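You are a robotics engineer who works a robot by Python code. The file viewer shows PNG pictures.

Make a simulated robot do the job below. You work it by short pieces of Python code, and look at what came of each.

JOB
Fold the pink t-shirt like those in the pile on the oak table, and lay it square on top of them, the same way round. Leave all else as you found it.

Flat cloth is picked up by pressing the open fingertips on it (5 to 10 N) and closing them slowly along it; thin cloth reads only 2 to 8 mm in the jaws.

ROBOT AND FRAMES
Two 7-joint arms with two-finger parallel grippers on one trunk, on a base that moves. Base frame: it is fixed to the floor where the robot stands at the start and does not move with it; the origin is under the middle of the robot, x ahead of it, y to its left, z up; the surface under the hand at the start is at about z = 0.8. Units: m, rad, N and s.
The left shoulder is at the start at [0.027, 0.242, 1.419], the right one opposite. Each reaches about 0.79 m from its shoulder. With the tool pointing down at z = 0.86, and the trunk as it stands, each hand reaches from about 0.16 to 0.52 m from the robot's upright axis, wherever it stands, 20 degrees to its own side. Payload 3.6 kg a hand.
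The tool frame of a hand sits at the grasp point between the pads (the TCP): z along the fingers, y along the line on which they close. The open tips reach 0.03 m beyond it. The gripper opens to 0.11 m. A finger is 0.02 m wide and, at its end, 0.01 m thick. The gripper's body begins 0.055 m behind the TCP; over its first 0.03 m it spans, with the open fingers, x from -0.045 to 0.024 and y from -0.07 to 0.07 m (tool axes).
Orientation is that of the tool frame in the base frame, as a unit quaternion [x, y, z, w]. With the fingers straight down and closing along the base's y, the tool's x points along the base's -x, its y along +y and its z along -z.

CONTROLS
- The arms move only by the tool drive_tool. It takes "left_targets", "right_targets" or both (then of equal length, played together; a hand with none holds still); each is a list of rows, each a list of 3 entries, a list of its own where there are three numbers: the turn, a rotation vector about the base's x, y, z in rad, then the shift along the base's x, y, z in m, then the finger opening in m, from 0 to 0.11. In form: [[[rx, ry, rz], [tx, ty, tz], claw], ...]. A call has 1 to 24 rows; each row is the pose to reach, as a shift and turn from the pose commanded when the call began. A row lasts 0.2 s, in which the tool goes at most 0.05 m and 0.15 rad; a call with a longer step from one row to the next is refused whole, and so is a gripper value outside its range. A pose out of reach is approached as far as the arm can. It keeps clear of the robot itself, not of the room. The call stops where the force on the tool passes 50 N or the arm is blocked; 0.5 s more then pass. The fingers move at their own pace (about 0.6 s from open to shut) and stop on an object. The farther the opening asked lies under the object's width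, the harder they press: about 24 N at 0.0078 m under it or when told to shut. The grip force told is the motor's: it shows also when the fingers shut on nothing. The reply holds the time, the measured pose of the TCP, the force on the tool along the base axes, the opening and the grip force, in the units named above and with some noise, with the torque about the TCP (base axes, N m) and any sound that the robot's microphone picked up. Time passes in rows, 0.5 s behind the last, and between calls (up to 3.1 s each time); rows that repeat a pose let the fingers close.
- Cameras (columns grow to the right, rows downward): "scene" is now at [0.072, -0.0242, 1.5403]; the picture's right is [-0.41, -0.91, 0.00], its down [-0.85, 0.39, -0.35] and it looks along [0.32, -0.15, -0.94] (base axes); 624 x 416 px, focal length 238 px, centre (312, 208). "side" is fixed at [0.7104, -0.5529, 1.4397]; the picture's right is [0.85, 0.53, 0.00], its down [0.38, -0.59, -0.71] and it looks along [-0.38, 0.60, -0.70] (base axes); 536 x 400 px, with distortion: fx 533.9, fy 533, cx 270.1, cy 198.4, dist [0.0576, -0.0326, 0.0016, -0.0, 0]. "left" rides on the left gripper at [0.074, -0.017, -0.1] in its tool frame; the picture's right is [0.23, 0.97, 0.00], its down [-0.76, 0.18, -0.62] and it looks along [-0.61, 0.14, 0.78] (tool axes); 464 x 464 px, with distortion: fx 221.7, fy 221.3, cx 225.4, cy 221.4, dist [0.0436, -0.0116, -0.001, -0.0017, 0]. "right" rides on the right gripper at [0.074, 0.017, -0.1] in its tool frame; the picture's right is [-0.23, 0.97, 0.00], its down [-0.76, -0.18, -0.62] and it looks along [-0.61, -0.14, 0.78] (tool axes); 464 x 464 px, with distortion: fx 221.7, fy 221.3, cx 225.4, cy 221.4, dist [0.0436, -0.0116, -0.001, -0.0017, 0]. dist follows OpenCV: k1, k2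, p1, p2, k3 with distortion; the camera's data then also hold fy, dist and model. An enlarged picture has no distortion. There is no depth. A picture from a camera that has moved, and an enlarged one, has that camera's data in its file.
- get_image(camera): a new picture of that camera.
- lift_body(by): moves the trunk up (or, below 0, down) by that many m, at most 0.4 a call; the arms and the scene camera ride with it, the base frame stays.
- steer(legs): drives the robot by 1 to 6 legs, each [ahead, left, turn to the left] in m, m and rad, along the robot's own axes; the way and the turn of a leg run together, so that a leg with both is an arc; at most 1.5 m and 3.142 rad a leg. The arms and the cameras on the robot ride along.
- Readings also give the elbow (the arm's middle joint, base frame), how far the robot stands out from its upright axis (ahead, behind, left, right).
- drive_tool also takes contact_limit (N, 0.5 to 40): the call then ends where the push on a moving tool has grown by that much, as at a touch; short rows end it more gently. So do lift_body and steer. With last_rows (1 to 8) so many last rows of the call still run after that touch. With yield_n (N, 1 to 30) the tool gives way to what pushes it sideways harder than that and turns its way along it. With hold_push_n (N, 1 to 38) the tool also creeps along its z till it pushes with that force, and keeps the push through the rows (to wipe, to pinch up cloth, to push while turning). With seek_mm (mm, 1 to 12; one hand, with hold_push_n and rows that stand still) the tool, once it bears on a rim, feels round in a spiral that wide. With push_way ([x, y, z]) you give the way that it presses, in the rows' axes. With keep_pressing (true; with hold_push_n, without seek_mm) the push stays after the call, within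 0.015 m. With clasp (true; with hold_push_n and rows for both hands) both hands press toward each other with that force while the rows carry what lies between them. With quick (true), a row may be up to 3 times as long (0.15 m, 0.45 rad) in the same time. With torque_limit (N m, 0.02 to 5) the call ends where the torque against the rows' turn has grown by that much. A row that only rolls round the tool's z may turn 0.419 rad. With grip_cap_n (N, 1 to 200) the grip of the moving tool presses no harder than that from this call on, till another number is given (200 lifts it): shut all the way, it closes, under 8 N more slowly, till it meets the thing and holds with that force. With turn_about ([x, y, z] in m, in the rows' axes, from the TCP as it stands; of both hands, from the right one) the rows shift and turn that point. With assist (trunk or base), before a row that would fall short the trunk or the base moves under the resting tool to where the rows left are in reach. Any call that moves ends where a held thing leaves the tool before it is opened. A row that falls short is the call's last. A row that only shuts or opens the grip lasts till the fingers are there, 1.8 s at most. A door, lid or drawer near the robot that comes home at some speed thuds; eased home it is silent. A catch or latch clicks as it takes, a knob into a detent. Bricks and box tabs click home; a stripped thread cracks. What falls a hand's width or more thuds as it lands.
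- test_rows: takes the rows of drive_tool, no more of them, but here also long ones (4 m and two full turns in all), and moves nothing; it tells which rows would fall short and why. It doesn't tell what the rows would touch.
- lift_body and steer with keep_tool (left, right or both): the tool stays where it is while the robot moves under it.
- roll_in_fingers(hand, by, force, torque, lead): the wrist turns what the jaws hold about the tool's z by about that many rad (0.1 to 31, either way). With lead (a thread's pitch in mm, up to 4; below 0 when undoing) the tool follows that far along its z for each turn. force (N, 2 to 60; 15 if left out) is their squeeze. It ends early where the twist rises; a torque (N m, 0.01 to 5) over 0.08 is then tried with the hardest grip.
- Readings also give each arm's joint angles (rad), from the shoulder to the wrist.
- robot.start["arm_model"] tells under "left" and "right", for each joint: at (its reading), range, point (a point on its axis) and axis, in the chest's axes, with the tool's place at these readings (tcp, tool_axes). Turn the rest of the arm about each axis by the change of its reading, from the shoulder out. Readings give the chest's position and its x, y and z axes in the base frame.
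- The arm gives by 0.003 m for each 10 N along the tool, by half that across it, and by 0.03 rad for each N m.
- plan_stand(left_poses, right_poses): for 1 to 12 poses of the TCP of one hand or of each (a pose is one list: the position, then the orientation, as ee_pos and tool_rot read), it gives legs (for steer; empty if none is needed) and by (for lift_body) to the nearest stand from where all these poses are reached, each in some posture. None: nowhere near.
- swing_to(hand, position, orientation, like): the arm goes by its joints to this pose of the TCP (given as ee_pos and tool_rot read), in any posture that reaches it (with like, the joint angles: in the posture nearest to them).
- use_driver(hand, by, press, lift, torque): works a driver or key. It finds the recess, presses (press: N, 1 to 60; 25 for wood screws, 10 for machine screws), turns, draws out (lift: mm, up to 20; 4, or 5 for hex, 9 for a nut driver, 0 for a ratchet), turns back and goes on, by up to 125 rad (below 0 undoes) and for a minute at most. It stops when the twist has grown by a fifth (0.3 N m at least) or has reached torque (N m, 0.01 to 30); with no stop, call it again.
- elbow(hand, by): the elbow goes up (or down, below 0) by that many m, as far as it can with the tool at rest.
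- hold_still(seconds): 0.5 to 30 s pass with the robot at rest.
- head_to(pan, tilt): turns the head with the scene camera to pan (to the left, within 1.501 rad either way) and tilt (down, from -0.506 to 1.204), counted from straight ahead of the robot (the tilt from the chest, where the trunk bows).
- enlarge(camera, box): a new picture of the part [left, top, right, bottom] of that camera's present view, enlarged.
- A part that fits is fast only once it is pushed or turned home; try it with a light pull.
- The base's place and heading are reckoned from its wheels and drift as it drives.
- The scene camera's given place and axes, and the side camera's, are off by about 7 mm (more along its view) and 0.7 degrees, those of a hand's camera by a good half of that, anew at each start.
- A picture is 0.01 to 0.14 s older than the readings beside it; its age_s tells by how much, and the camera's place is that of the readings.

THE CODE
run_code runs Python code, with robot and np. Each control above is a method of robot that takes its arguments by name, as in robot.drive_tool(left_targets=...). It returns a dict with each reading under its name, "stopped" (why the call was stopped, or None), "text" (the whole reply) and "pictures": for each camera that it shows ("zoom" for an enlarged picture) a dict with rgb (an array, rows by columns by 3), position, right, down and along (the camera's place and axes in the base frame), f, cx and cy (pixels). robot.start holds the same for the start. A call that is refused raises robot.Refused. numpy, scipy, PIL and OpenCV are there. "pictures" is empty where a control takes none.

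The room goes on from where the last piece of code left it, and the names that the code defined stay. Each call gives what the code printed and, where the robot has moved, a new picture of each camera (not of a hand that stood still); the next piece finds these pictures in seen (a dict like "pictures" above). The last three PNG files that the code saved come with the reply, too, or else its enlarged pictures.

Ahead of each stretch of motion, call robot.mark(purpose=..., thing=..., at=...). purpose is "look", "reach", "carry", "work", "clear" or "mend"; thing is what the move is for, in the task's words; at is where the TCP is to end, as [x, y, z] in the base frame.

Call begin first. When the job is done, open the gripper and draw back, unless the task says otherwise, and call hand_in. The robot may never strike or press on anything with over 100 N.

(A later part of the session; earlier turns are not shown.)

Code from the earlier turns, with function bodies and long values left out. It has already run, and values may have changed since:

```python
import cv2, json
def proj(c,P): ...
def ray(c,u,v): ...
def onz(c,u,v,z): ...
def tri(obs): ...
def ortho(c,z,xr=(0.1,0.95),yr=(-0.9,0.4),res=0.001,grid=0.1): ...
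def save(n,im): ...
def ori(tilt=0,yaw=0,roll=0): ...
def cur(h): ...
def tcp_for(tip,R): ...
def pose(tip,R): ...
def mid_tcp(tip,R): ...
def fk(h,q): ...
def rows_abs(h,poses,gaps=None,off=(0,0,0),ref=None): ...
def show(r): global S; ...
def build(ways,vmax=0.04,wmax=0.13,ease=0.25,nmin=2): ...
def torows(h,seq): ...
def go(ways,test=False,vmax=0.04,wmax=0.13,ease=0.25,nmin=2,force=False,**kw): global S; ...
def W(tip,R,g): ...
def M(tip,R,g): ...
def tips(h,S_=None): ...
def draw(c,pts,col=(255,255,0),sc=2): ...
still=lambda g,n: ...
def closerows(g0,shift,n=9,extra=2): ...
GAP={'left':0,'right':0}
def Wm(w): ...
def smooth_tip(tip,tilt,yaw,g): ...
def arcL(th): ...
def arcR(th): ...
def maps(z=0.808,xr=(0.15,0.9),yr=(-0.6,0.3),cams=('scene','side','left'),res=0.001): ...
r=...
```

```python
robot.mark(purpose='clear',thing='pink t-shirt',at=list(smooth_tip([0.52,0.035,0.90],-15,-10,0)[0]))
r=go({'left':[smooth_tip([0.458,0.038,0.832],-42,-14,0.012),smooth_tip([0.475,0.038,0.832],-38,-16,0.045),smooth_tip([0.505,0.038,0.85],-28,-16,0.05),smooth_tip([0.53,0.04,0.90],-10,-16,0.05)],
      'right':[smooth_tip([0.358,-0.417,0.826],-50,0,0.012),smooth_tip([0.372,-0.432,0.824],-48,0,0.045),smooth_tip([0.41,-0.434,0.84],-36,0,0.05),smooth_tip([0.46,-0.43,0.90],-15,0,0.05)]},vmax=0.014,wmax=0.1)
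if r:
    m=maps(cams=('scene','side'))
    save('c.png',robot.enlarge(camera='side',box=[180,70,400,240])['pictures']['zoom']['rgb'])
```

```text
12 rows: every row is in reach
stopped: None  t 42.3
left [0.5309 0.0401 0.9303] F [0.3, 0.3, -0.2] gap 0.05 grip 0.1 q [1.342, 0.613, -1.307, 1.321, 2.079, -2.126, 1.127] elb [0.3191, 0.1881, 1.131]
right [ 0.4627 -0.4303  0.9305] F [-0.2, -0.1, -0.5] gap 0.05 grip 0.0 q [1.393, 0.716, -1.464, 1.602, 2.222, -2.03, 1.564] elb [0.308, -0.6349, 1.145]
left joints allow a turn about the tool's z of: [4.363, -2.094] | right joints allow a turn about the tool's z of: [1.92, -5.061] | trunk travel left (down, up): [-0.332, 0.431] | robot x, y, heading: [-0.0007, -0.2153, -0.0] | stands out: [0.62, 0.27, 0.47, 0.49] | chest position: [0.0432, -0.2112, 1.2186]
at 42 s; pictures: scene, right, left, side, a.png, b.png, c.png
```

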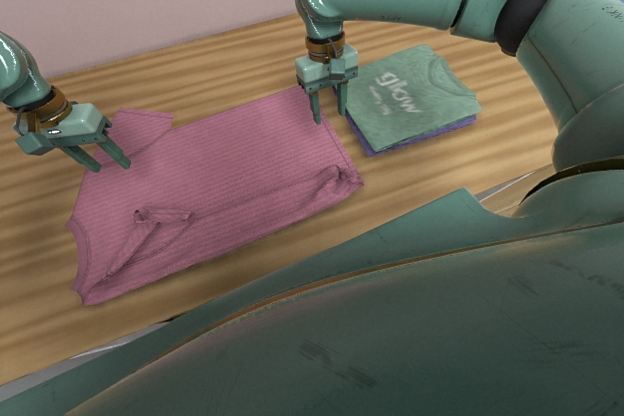

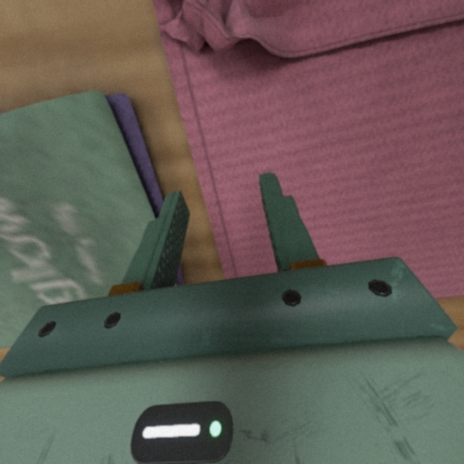

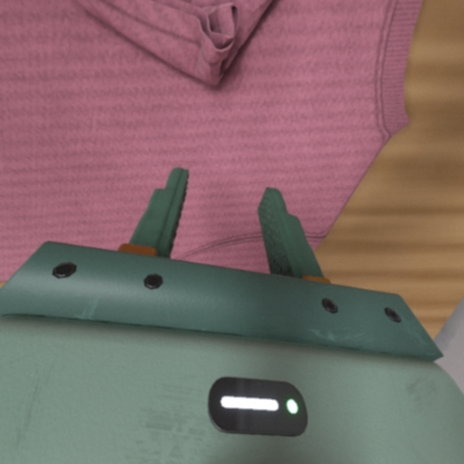

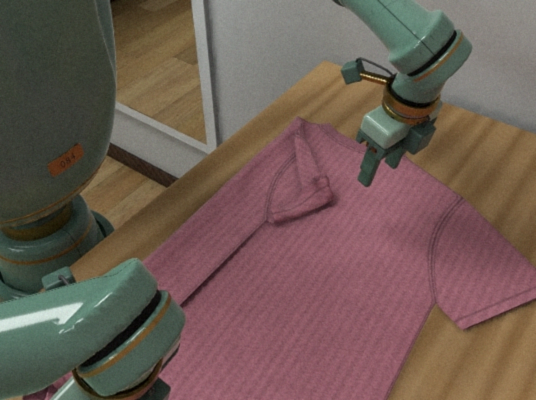

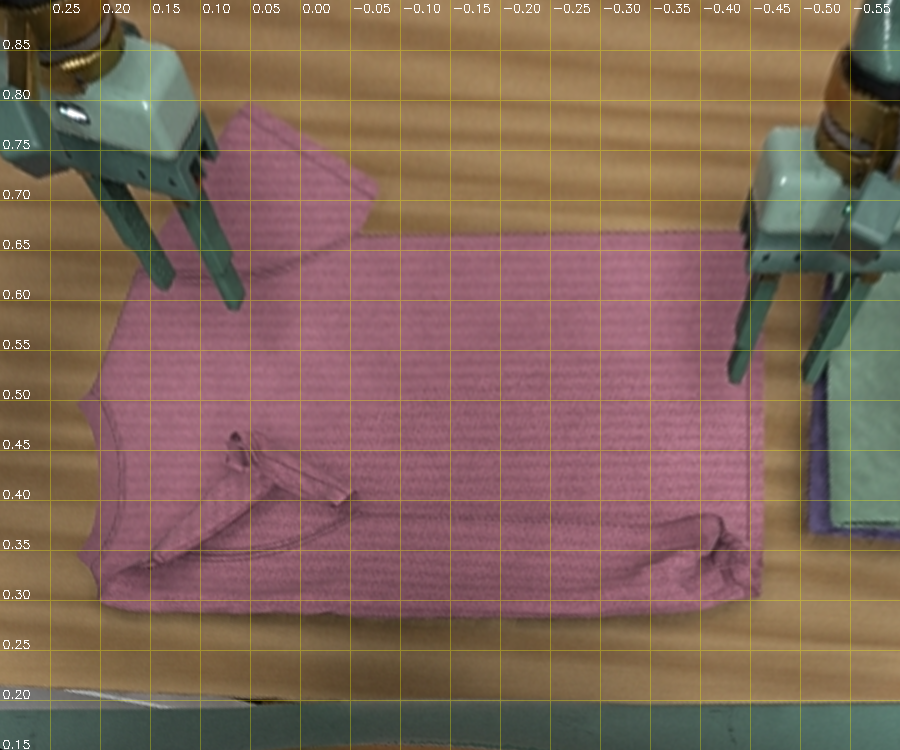

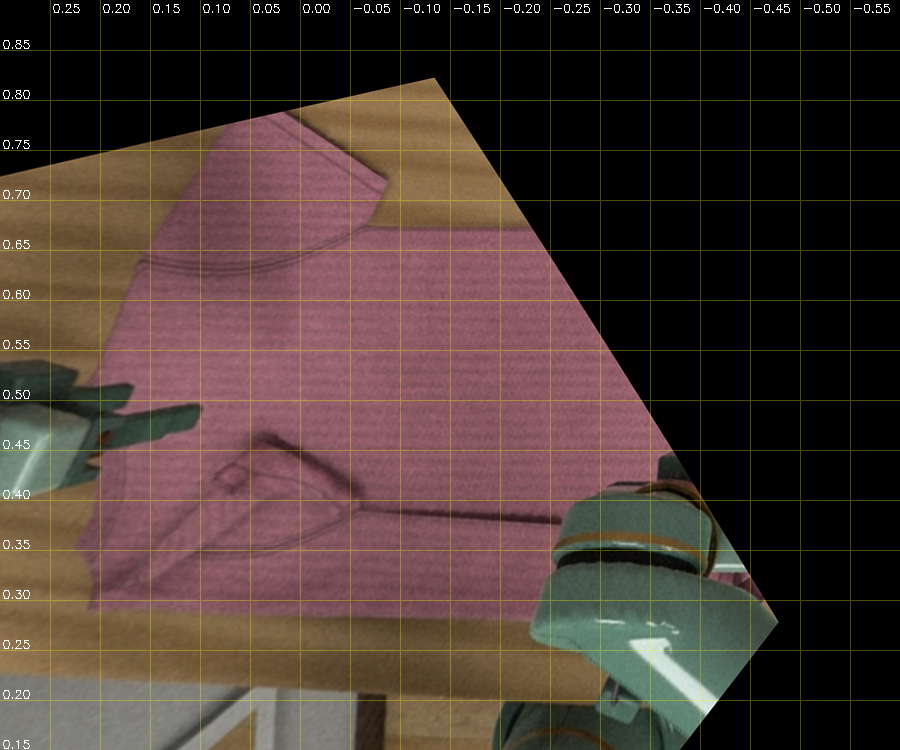

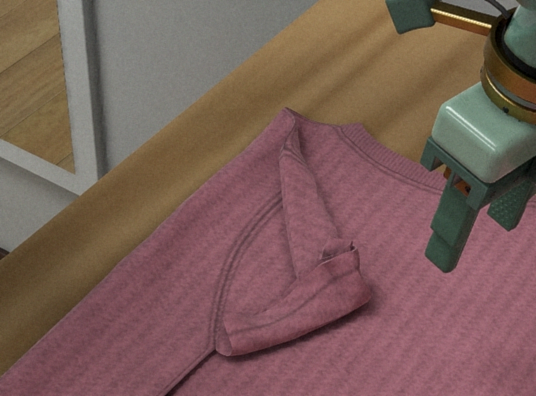

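```python
zr=robot.enlarge(camera='right',box=[130,0,330,100])['pictures']['zoom']
zs=robot.enlarge(camera='scene',box=[285,145,385,215])['pictures']['zoom']
zs2=robot.enlarge(camera='scene',box=[65,190,225,310])['pictures']['zoom']
save('a.png',cv2.resize(zr['rgb'],None,fx=2,fy=2,interpolation=cv2.INTER_CUBIC));save('b.png',cv2.resize(zs['rgb'],None,fx=1.5,fy=1.5,interpolation=cv2.INTER_CUBIC));save('c.png',cv2.resize(zs2['rgb'],None,fx=1.5,fy=1.5,interpolation=cv2.INTER_CUBIC))
```

```text
at 42 s; pictures: a.png, b.png, c.png
```

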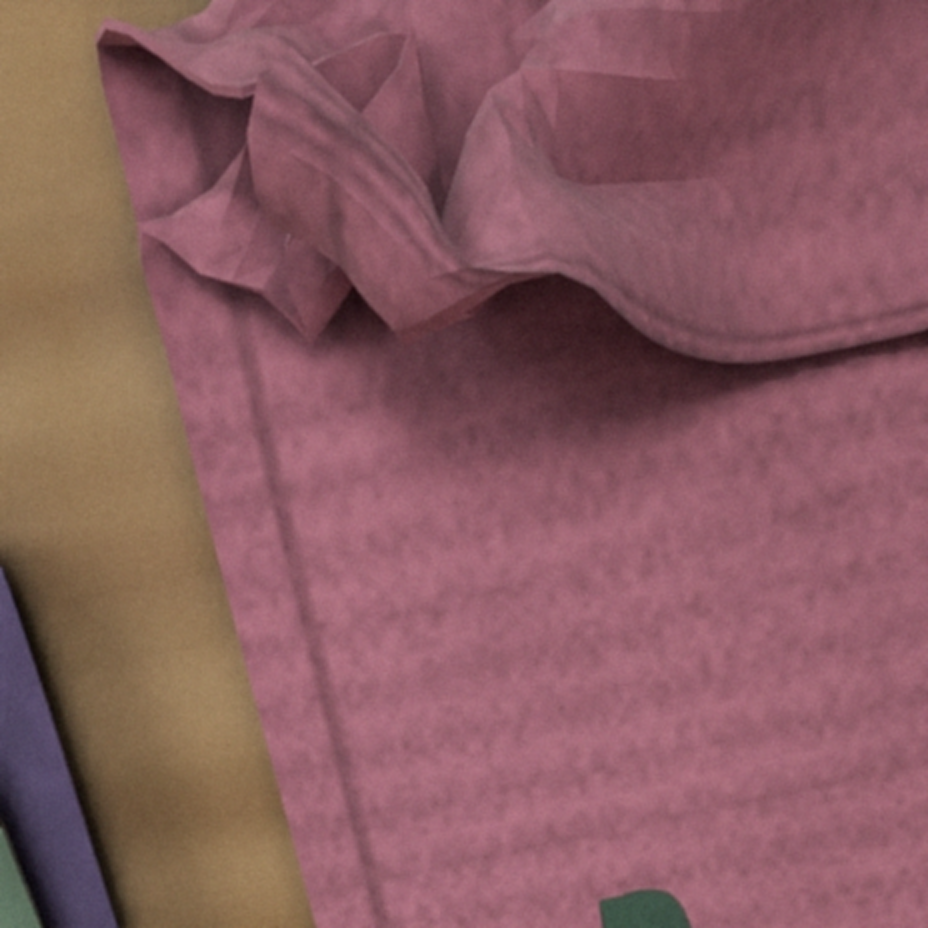

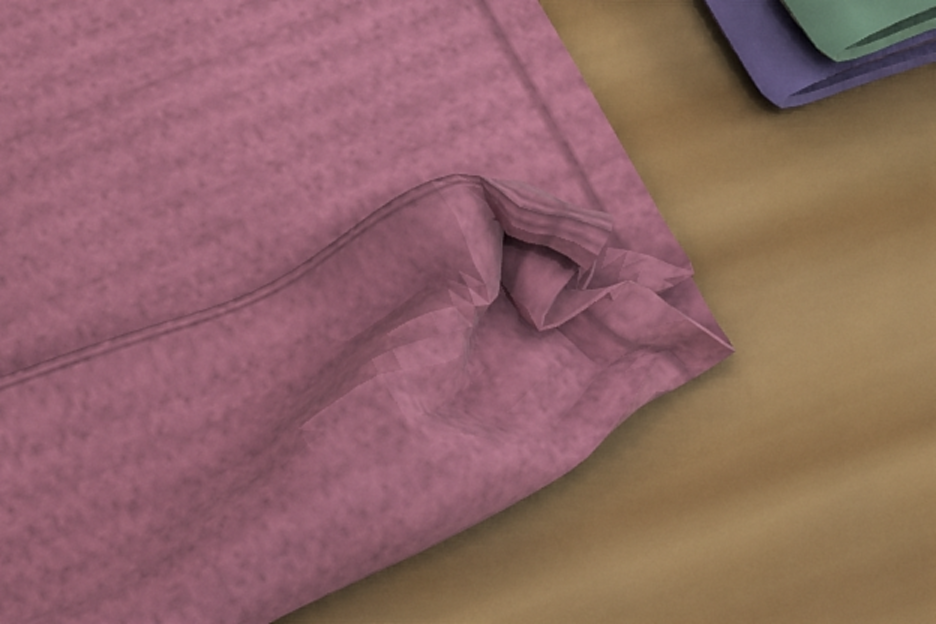

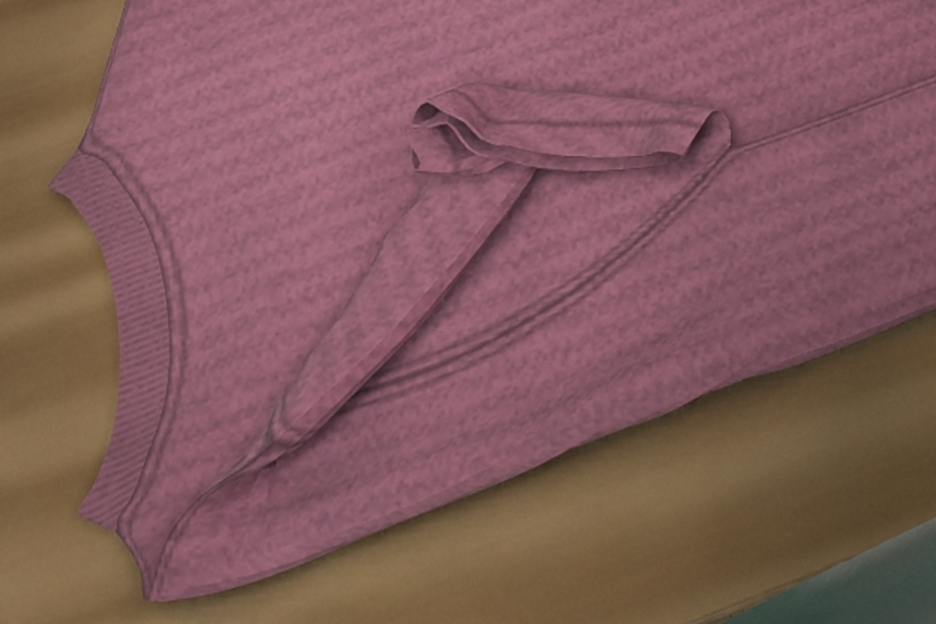

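```python
f=lambda u,v,k:((u+.5)/k-.5,(v+.5)/k-.5)
for n,a_,b_ in [('corner',(268,58),(610,215)),('foldcorner',(102,32),(733,350)),('hemtip',(140,232),(692,270)),('loop',(405,35),(543,328)),('seampeak',(545,272),(470,178)),('bump',(522,75),(487,303)),('seamlow',(440,255),(500,228))]:
    print(n,tri([(zr,*f(*a_,2)),(zs,*f(*b_,1.5))]))
zd=robot.enlarge(camera='side',box=[255,140,355,230])['pictures']['zoom']
zl=robot.enlarge(camera='left',box=[130,0,290,110])['pictures']['zoom']
save('a.png',cv2.resize(zd['rgb'],None,fx=1.5,fy=1.5,interpolation=cv2.INTER_CUBIC));save('b.png',cv2.resize(zl['rgb'],None,fx=1.5,fy=1.5,interpolation=cv2.INTER_CUBIC))
```

```text
corner (array([ 0.33419358, -0.43081814,  0.85458127]), [0.0001, 0.0001])
foldcorner (array([ 0.30363758, -0.46213969,  0.80659444]), [0.0005, 0.0005])
hemtip (array([ 0.33094873, -0.46476056,  0.80501066]), [0.001, 0.001])
loop (array([ 0.32415819, -0.41107546,  0.82436999]), [0.0006, 0.0006])
seampeak (array([ 0.36334686, -0.40084724,  0.84941989]), [0.004, 0.004])
bump (array([ 0.33494837, -0.39643529,  0.83139074]), [0.0015, 0.0015])
seamlow (array([ 0.35404812, -0.41208438,  0.82942559]), [0.0003, 0.0003])
at 42 s; pictures: a.png, b.png
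```

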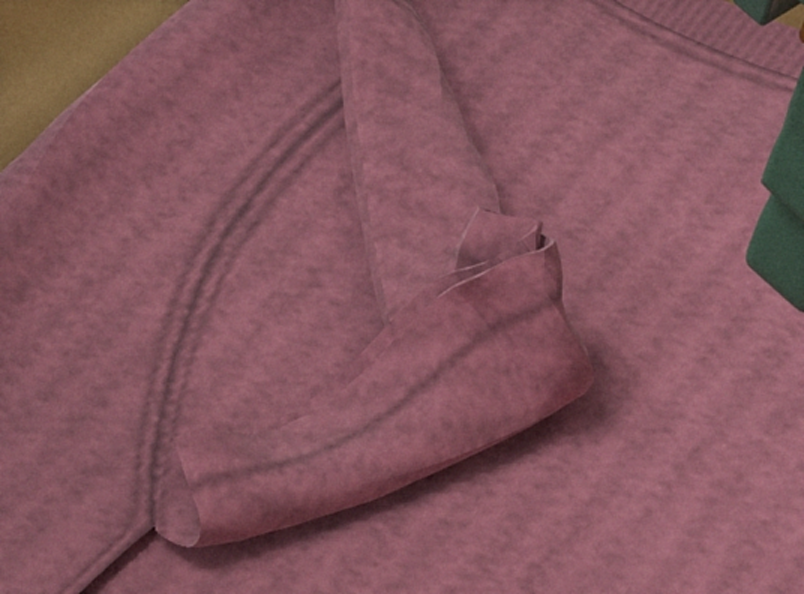

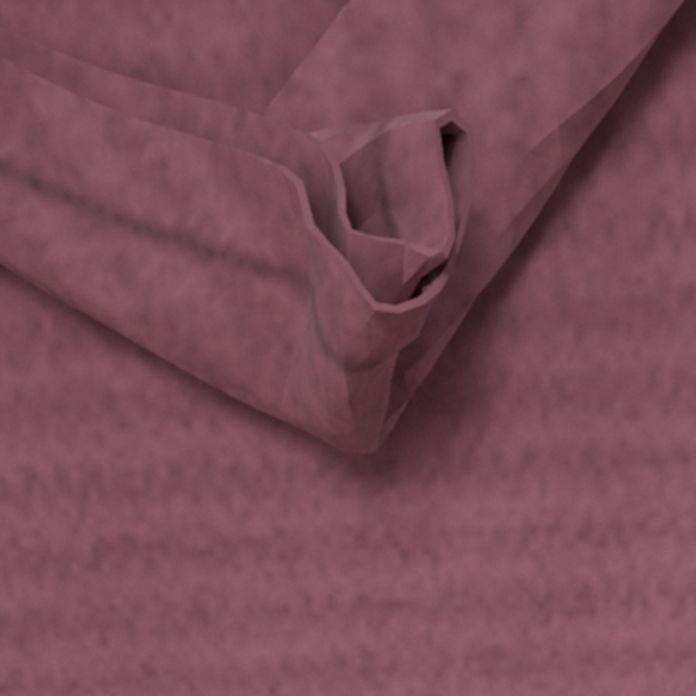

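```python
print('lowcorner',tri([(zd,*f(180,447,1.5)),(zs2,*f(686,156,1.5))]))
print('apex',tri([(zd,*f(548,243,1.5)),(zl,*f(385,305,1.5))]))
print('upcorner',tri([(zd,*f(480,208,1.5)),(zl,*f(450,112,1.5)),(zs2,*f(415,170,1.5))]))
print('rollfront',tri([(zd,*f(592,385,1.5)),(zl,*f(370,452,1.5))]))
print('edge',tri([(zd,*f(440,295,1.5)),(zl,*f(297,180,1.5))]))
print('pit',tri([(zd,*f(158,530,1.5)),(zs2,*f(735,150,1.5))]))
print('lip cross',tri([(zd,*f(385,325,1.5)),(zl,*f(265,112,1.5))]))
```

```text
lowcorner (array([ 0.38802336, -0.04114593,  0.8177661 ]), [0.001, 0.001])
apex (array([0.44423207, 0.04381434, 0.84847969]), [0.0005, 0.0005])
upcorner (array([0.41857432, 0.0562758 , 0.83766422]), [0.0008, 0.001, 0.0005])
rollfront (array([0.46215429, 0.04005205, 0.81138217]), [0.0007, 0.0007])
edge (array([0.42310677, 0.03070455, 0.8298485 ]), [0.0017, 0.0017])
pit (array([ 0.39029026, -0.05569236,  0.80172595]), [0.0016, 0.0016])
lip cross (array([0.41076636, 0.02575814, 0.8168037 ]), [0.0019, 0.0019])
at 42 s; pictures: none, as the robot has not moved
```

```python
robot.mark(purpose='mend',thing='pink t-shirt: curled cuff and bunched hem corner',at=[0.382,0.025,0.839])
r=go({'left':[M([0.42,0.03,0.885],ori(0,-22),0.04),M([0.385,0.025,0.85],ori(0,-26),0.035),M([0.381,0.025,0.811],ori(0,-26),0.035)],
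      'right':[M([0.37,-0.428,0.895],ori(0,30),0.045),M([0.339,-0.427,0.873],ori(0,45),0.04),M([0.338,-0.427,0.84],ori(0,45),0.04)]},vmax=0.03,wmax=0.13)
save('a.png',robot.enlarge(camera='right',box=[120,90,330,300])['pictures']['zoom']['rgb'])
save('b.png',robot.enlarge(camera='left',box=[120,90,330,300])['pictures']['zoom']['rgb'])
save('c.png',robot.enlarge(camera='scene',box=[290,140,400,215])['pictures']['zoom']['rgb'])
```

```text
8 rows: every row is in reach
stopped: None  t 44.3
left [0.3804 0.0244 0.8413] F [-0.1, 0.0, 0.3] gap 0.0359 grip 0.0 q [0.941, 0.916, -1.299, 2.021, 1.569, -1.759, 1.164] elb [0.221, 0.262, 1.0789]
right [ 0.3371 -0.4266  0.8698] F [-0.3, -0.3, 0.0] gap 0.0407 grip 0.1 q [1.045, 0.963, -1.428, 2.231, 1.604, -1.792, 1.042] elb [0.2269, -0.692, 1.0989]
left joints allow a turn about the tool's z of: [4.014, -1.745] | right joints allow a turn about the tool's z of: [1.92, -4.014] | trunk travel left (down, up): [-0.332, 0.431] | robot x, y, heading: [-0.0007, -0.2153, -0.0] | stands out: [0.44, 0.27, 0.54, 0.55] | chest position: [0.0428, -0.2112, 1.2195]
at 45 s; pictures: scene, right, left, side, a.png, b.png, c.png
```

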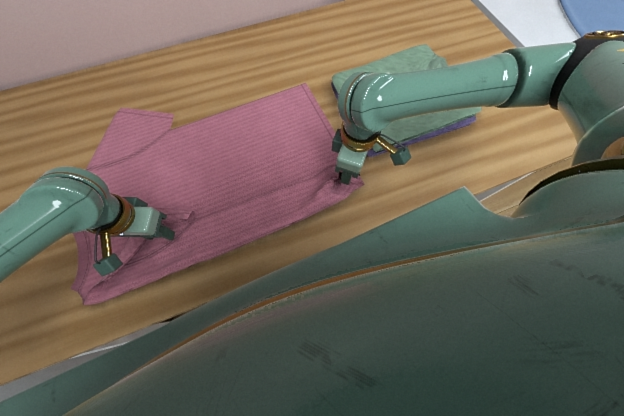

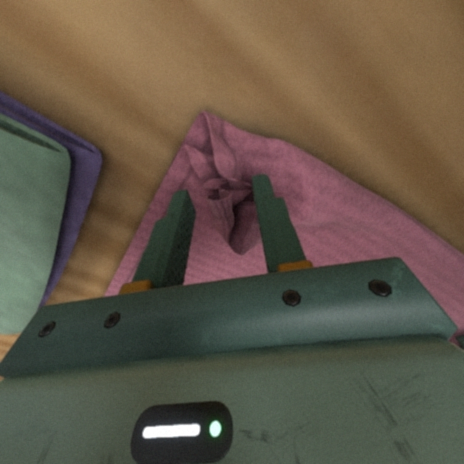

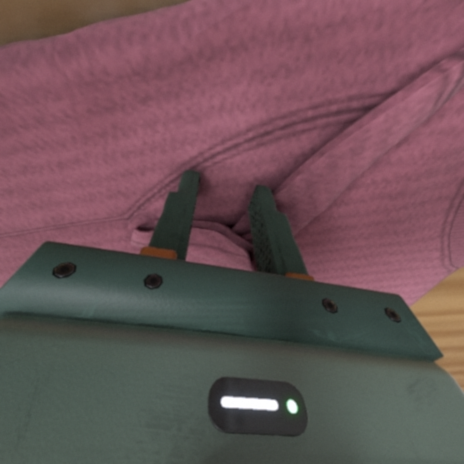

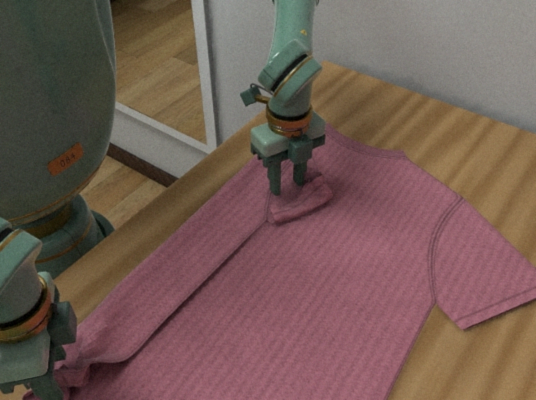

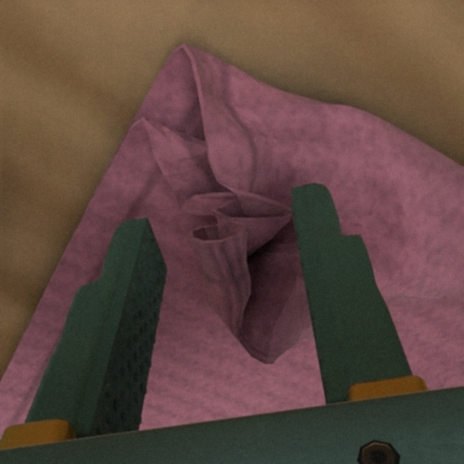

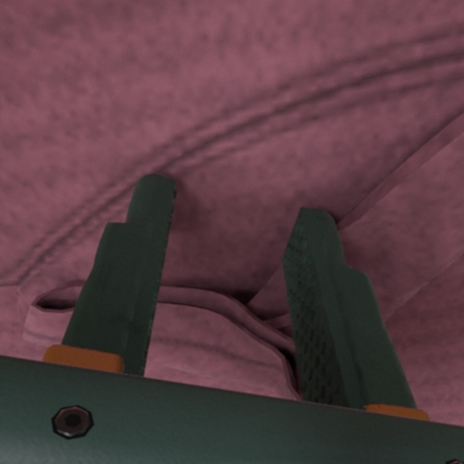

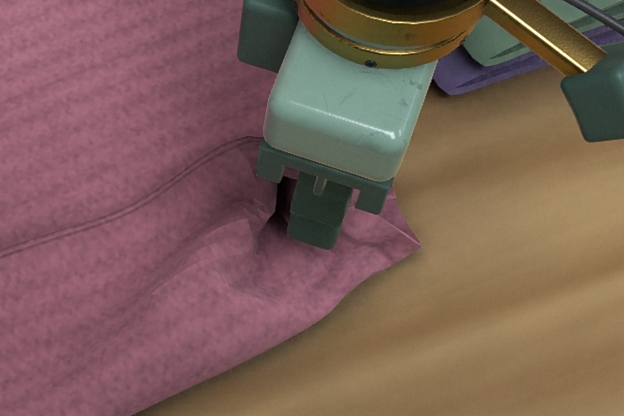

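```python
print((proj(seen['right'],np.array([0.334,-0.431,0.8546]))-[120,90])*464/210)
r=go({'left':[M([0.405,0.018,0.809],ori(0,-26),0.04),M([0.445,0.010,0.809],ori(0,-27),0.06),M([0.495,0.003,0.809],ori(0,-28),0.08),M([0.52,0.0,0.84],ori(3,-28),0.08)],
      'right':[M([0.338,-0.427,0.84],ori(0,45),0.025),M([0.338,-0.427,0.84],ori(0,45),0.0),M([0.338,-0.427,0.84],ori(0,45),0.0),M([0.338,-0.427,0.84],ori(0,45),0.0)]},vmax=0.014)
save('a.png',robot.enlarge(camera='right',box=[120,90,330,300])['pictures']['zoom']['rgb'])
save('b.png',robot.enlarge(camera='side',box=[220,100,400,250])['pictures']['zoom']['rgb'])
save('c.png',robot.enlarge(camera='scene',box=[65,170,245,310])['pictures']['zoom']['rgb'])
```

```text
[221.75168798 233.64341429]
13 rows: every row is in reach
stopped: None  t 47.7
left [0.5186 0.001  0.8699] F [-0.3, 0.2, -0.1] gap 0.0807 grip 0.1 q [1.127, 0.635, -1.225, 1.518, 1.669, -1.798, 0.885] elb [0.292, 0.195, 1.0832]
right [ 0.3385 -0.4271  0.87  ] F [-0.1, -0.4, 0.2] gap 0.0026 grip 23.0 q [1.047, 0.962, -1.426, 2.225, 1.607, -1.792, 1.038] elb [0.2278, -0.6922, 1.1001]
left joints allow a turn about the tool's z of: [3.84, -2.094] | right joints allow a turn about the tool's z of: [1.92, -4.014] | trunk travel left (down, up): [-0.332, 0.431] | robot x, y, heading: [-0.0007, -0.2153, -0.0] | stands out: [0.56, 0.27, 0.48, 0.55] | chest position: [0.0429, -0.2112, 1.2194]
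at 48 s; pictures: scene, right, left, side, a.png, b.png, c.png
```

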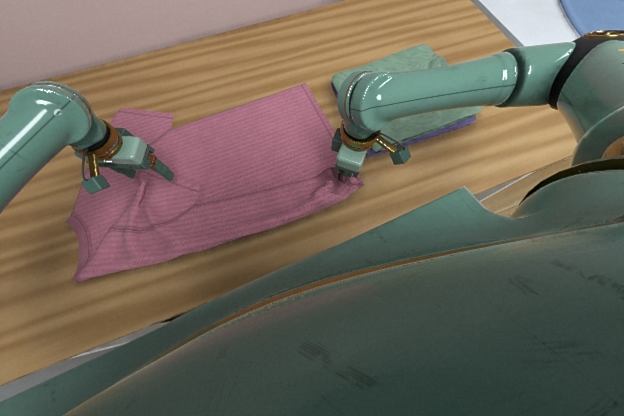

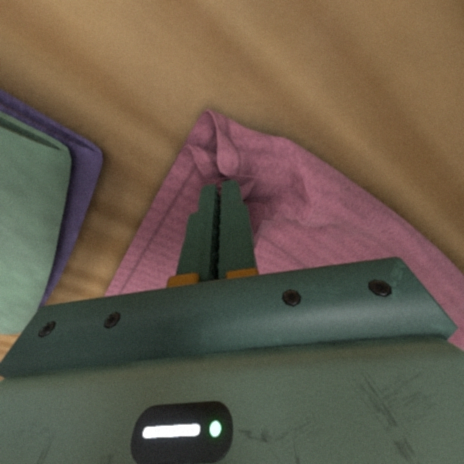

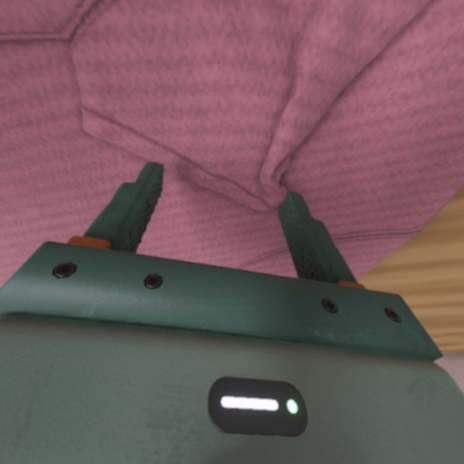

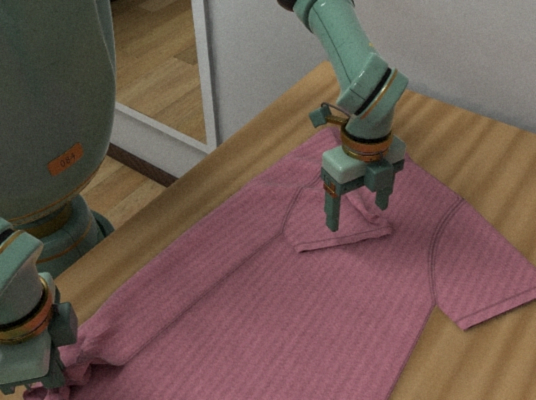

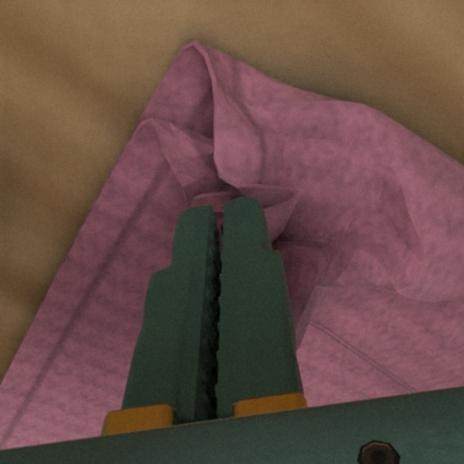

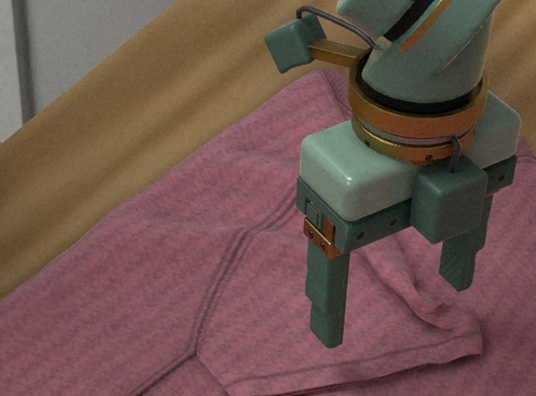

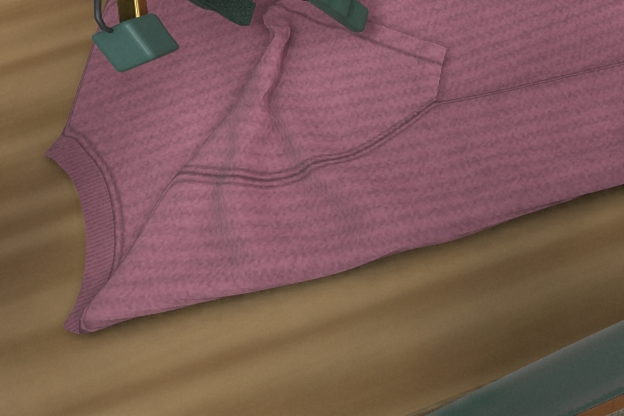

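```python
m=maps(cams=('scene','side'))
```

```text
at 48 s; pictures: a.png, b.png
```

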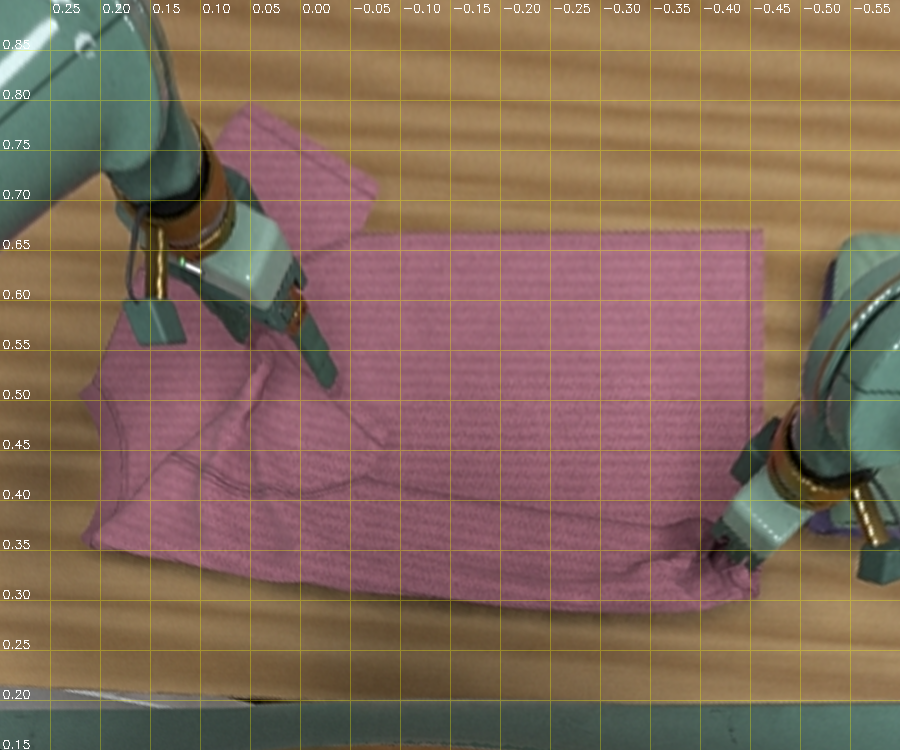

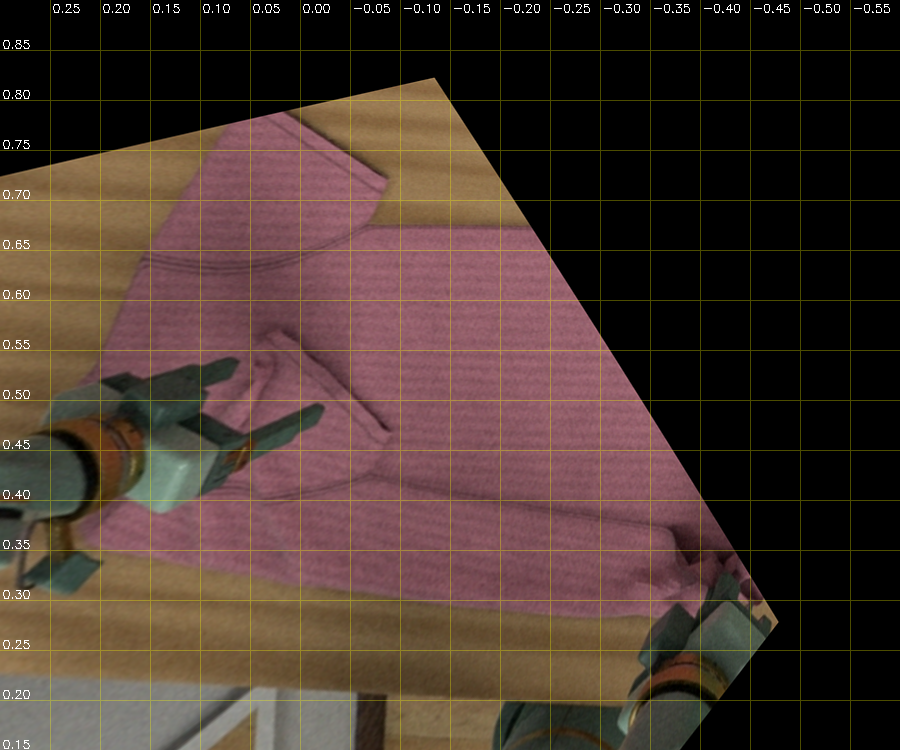

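```python
robot.mark(purpose='mend',thing='pink t-shirt: hem corner and near fold at the shoulder',at=[0.385,-0.455,0.845])
r=go({'left':[M([0.47,0.035,0.85],ori(0,-15),0.08),M([0.425,0.06,0.835],ori(0,-4),0.08),M([0.415,0.065,0.816],ori(0,-3),0.08)],
      'right':[M([0.355,-0.44,0.84],ori(0,45),0.0),M([0.375,-0.451,0.829],ori(0,45),0.0),M([0.387,-0.456,0.815],ori(0,45),0.0)]},vmax=0.02)
save('a.png',robot.enlarge(camera='right',box=[100,50,350,300])['pictures']['zoom']['rgb'])
save('b.png',robot.enlarge(camera='left',box=[100,50,350,300])['pictures']['zoom']['rgb'])
save('c.png',robot.enlarge(camera='scene',box=[280,135,400,215])['pictures']['zoom']['rgb'])
```

```text
8 rows: every row is in reach
stopped: None  t 49.7
left [0.4155 0.0655 0.8456] F [0.0, -0.2, 0.1] gap 0.0807 grip 0.0 q [0.977, 0.963, -1.267, 1.897, 1.611, -1.695, 1.367] elb [0.2182, 0.272, 1.0931]
right [ 0.3867 -0.4556  0.8448] F [-0.7, 0.0, 0.3] gap 0.0026 grip 24.3 q [1.023, 0.951, -1.379, 2.007, 1.59, -1.693, 0.792] elb [0.2272, -0.69, 1.095]
left joints allow a turn about the tool's z of: [4.363, -1.571] | right joints allow a turn about the tool's z of: [2.094, -3.665] | trunk travel left (down, up): [-0.332, 0.431] | robot x, y, heading: [-0.0007, -0.2153, -0.0] | stands out: [0.47, 0.27, 0.55, 0.55] | chest position: [0.0428, -0.2111, 1.2194]
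at 50 s; pictures: scene, right, left, side, a.png, b.png, c.png
```

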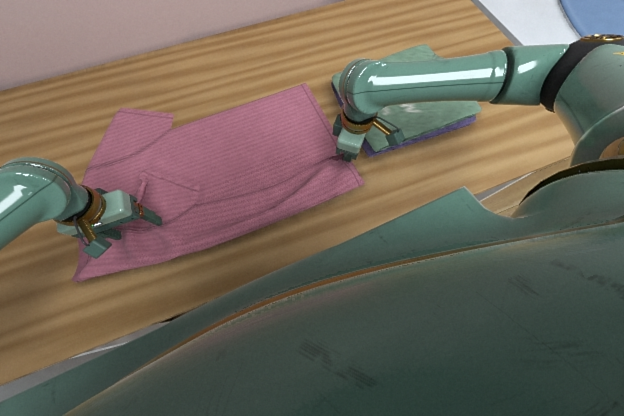

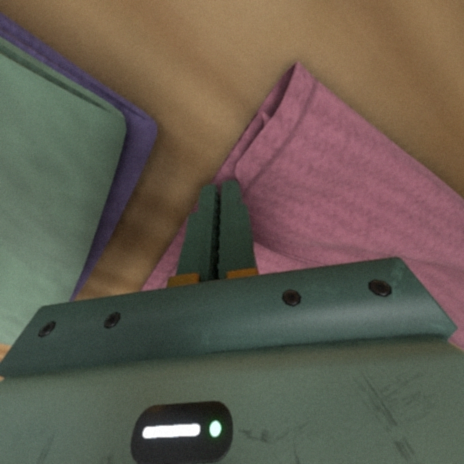

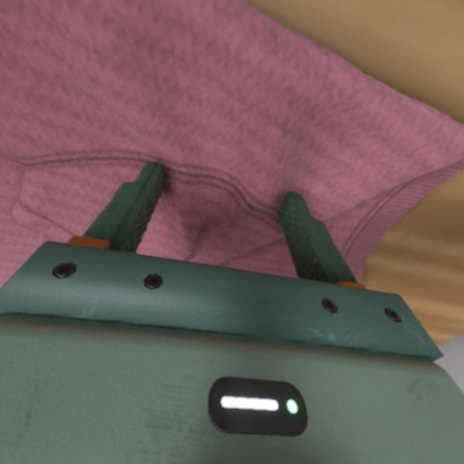

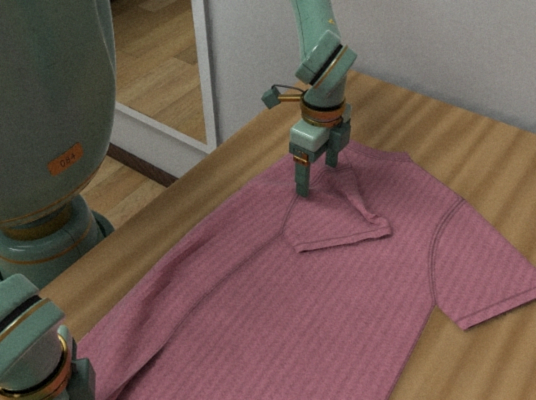

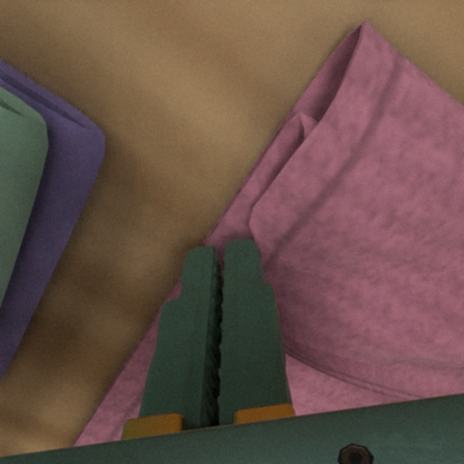

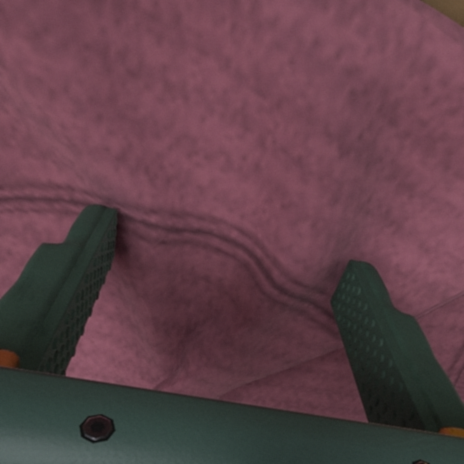

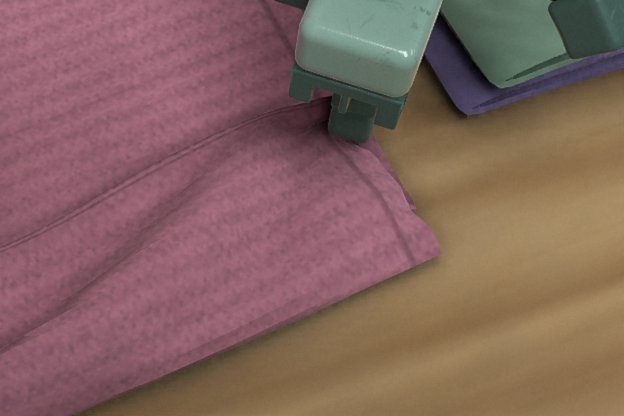

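```python
robot.mark(purpose='mend',thing='pink t-shirt: near fold at the shoulder',at=[0.325,0.085,0.835])
rows=[[[0,0,0],[0,0,-0.001*k],0.08] for k in (3,5,7,8,9,10,11,12,13,14)]
show(robot.drive_tool(left_targets=rows,contact_limit=1.0))
print(min(t[2] for t in tips('left')))
```

```text
stopped: stopped in row 9 (left hand): the force on the tool changed by as much as was asked; the commanded pose now lies on the row's line, as far along as the tool got  t 52.2
left [0.4156 0.0651 0.8352] F [-0.3, -0.1, 1.5] gap 0.0807 grip 0.0 q [0.96, 0.951, -1.271, 1.871, 1.588, -1.672, 1.347] elb [0.2178, 0.269, 1.0877]
right [ 0.3864 -0.4558  0.845 ] F [-0.7, 0.1, 0.3] gap 0.0026 grip 24.1 q [1.023, 0.953, -1.379, 2.009, 1.59, -1.693, 0.794] elb [0.2272, -0.69, 1.095]
left joints allow a turn about the tool's z of: [4.363, -1.571] | trunk travel left (down, up): [-0.333, 0.43] | robot x, y, heading: [-0.0007, -0.2153, -0.0] | stands out: [0.47, 0.27, 0.55, 0.55] | chest position: [0.0427, -0.2112, 1.2195] | stopped in row 9 (left hand): the force on the tool changed by as much as was asked; the commanded pose now lies on the row's line, as far along as the tool got
0.8051321350169316
at 52 s; pictures: scene, left, side
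```

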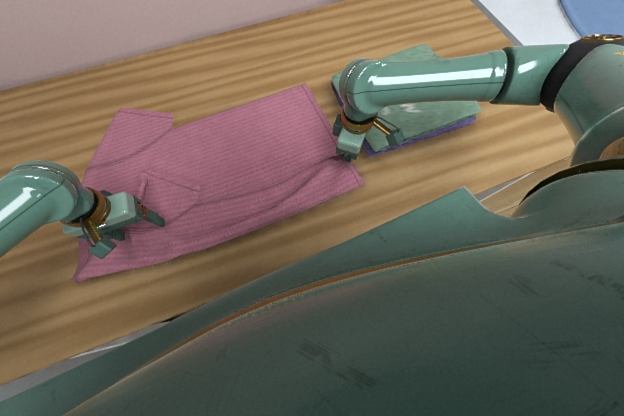

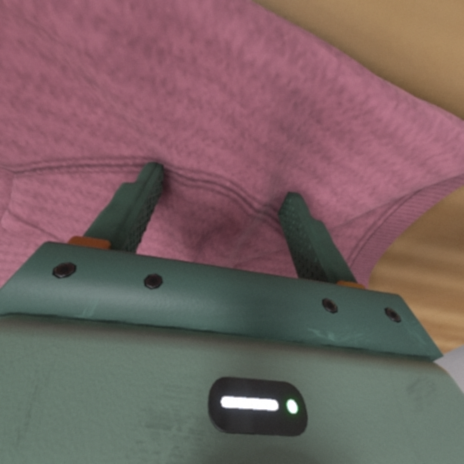

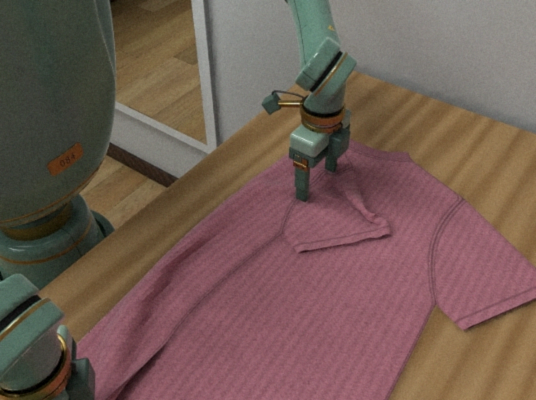

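```python
def slide(h,d,dyaw=0,n=5,g=None,**kw):
    g=GAP[h] if g is None else g
    rows=[[[0,0,float(np.radians(dyaw)*k/n)],list(map(float,np.array(d)*k/n)),g] for k in range(1,n+1)]
    r=robot.drive_tool(**{h+'_targets':rows},**kw); show(r); return r
slide('left',[-0.034,0.009,0],5)
m=maps(cams=('scene','side'))
```

```text
stopped: None  t 53.6
left [0.3812 0.0738 0.8356] F [0.9, 0.0, 1.1] gap 0.0777 grip 0.2 q [0.908, 1.044, -1.276, 2.002, 1.545, -1.634, 1.466] elb [0.195, 0.287, 1.096]
right [ 0.3864 -0.4558  0.845 ] F [-0.6, 0.0, 0.4] gap 0.0026 grip 24.7 q [1.023, 0.953, -1.379, 2.009, 1.59, -1.693, 0.794] elb [0.2272, -0.69, 1.095]
left joints allow a turn about the tool's z of: [4.363, -1.396] | trunk travel left (down, up): [-0.333, 0.43] | robot x, y, heading: [-0.0007, -0.2153, -0.0] | stands out: [0.44, 0.27, 0.57, 0.55] | chest position: [0.0427, -0.2111, 1.2195]
at 54 s; pictures: scene, left, side, a.png, b.png
```

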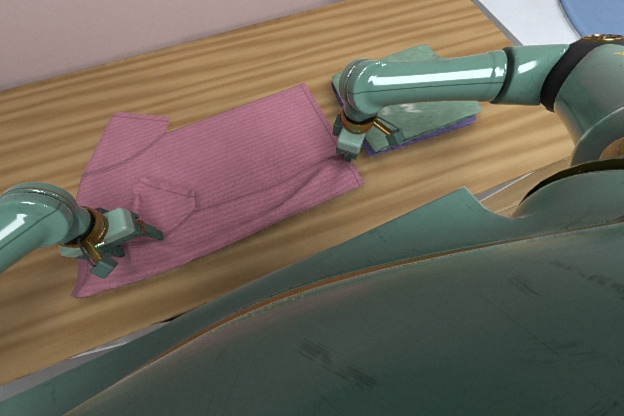

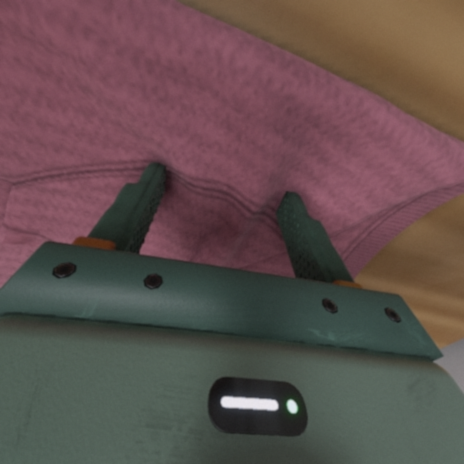

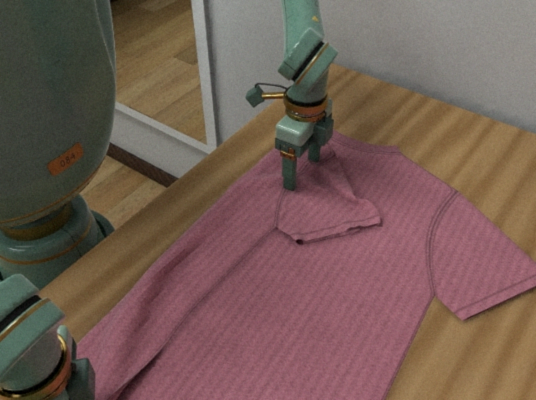

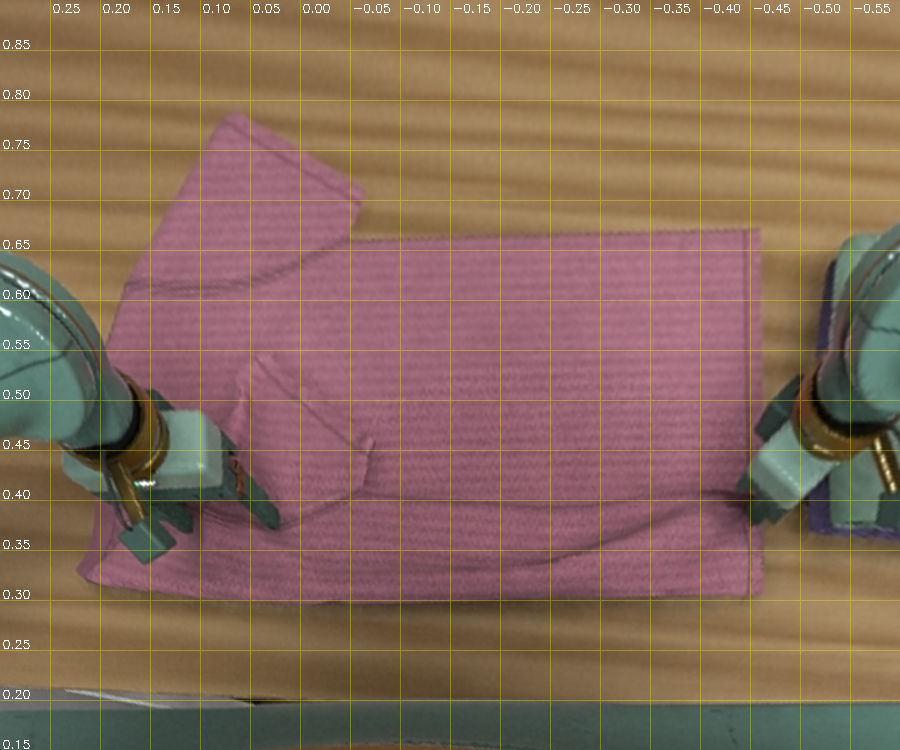

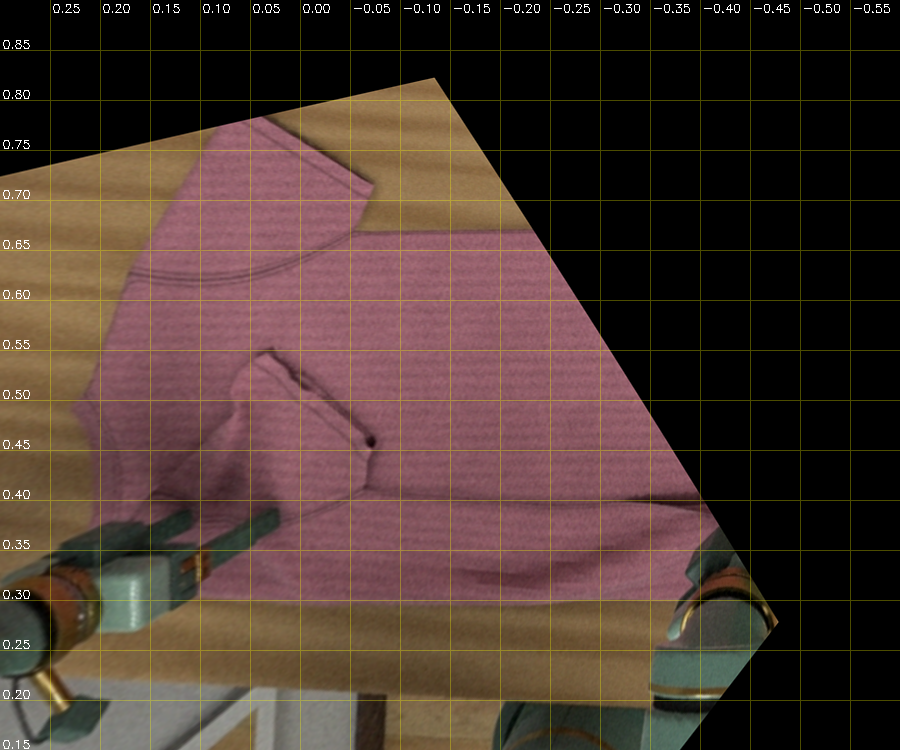

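```python
n=6
Lr=[[[0,0,0],[0,0,0.0005],0.0777]]+[[[0,0,float(np.radians(3)*k/n)],[-0.033*k/n,0.005*k/n,0.0005],0.0777] for k in range(1,n+1)]
Rr_=[[[0,0,0],[0,0,0],0]]+[[[0,0,0],[-0.022*k/n,0.002*k/n,0],0] for k in range(1,n+1)]
show(robot.drive_tool(left_targets=Lr,right_targets=Rr_)); GAP['left']=0.0777
m=maps(cams=('scene','side'))
```

```text
stopped: None  t 55.8
left [0.3484 0.0785 0.8356] F [1.0, 0.1, 1.0] gap 0.077 grip 0.5 q [0.86, 1.119, -1.288, 2.114, 1.491, -1.606, 1.56] elb [0.1761, 0.2991, 1.1041]
right [ 0.3645 -0.454   0.8448] F [0.0, -0.2, 0.1] gap 0.0026 grip 24.2 q [1.0, 0.984, -1.393, 2.087, 1.559, -1.691, 0.846] elb [0.2181, -0.6961, 1.0961]
left joints allow a turn about the tool's z of: [4.538, -1.396] | right joints allow a turn about the tool's z of: [2.094, -3.84] | trunk travel left (down, up): [-0.333, 0.43] | robot x, y, heading: [-0.0007, -0.2153, -0.0] | stands out: [0.42, 0.27, 0.58, 0.55] | chest position: [0.0428, -0.2112, 1.2195]
at 56 s; pictures: scene, right, left, side, a.png, b.png
```

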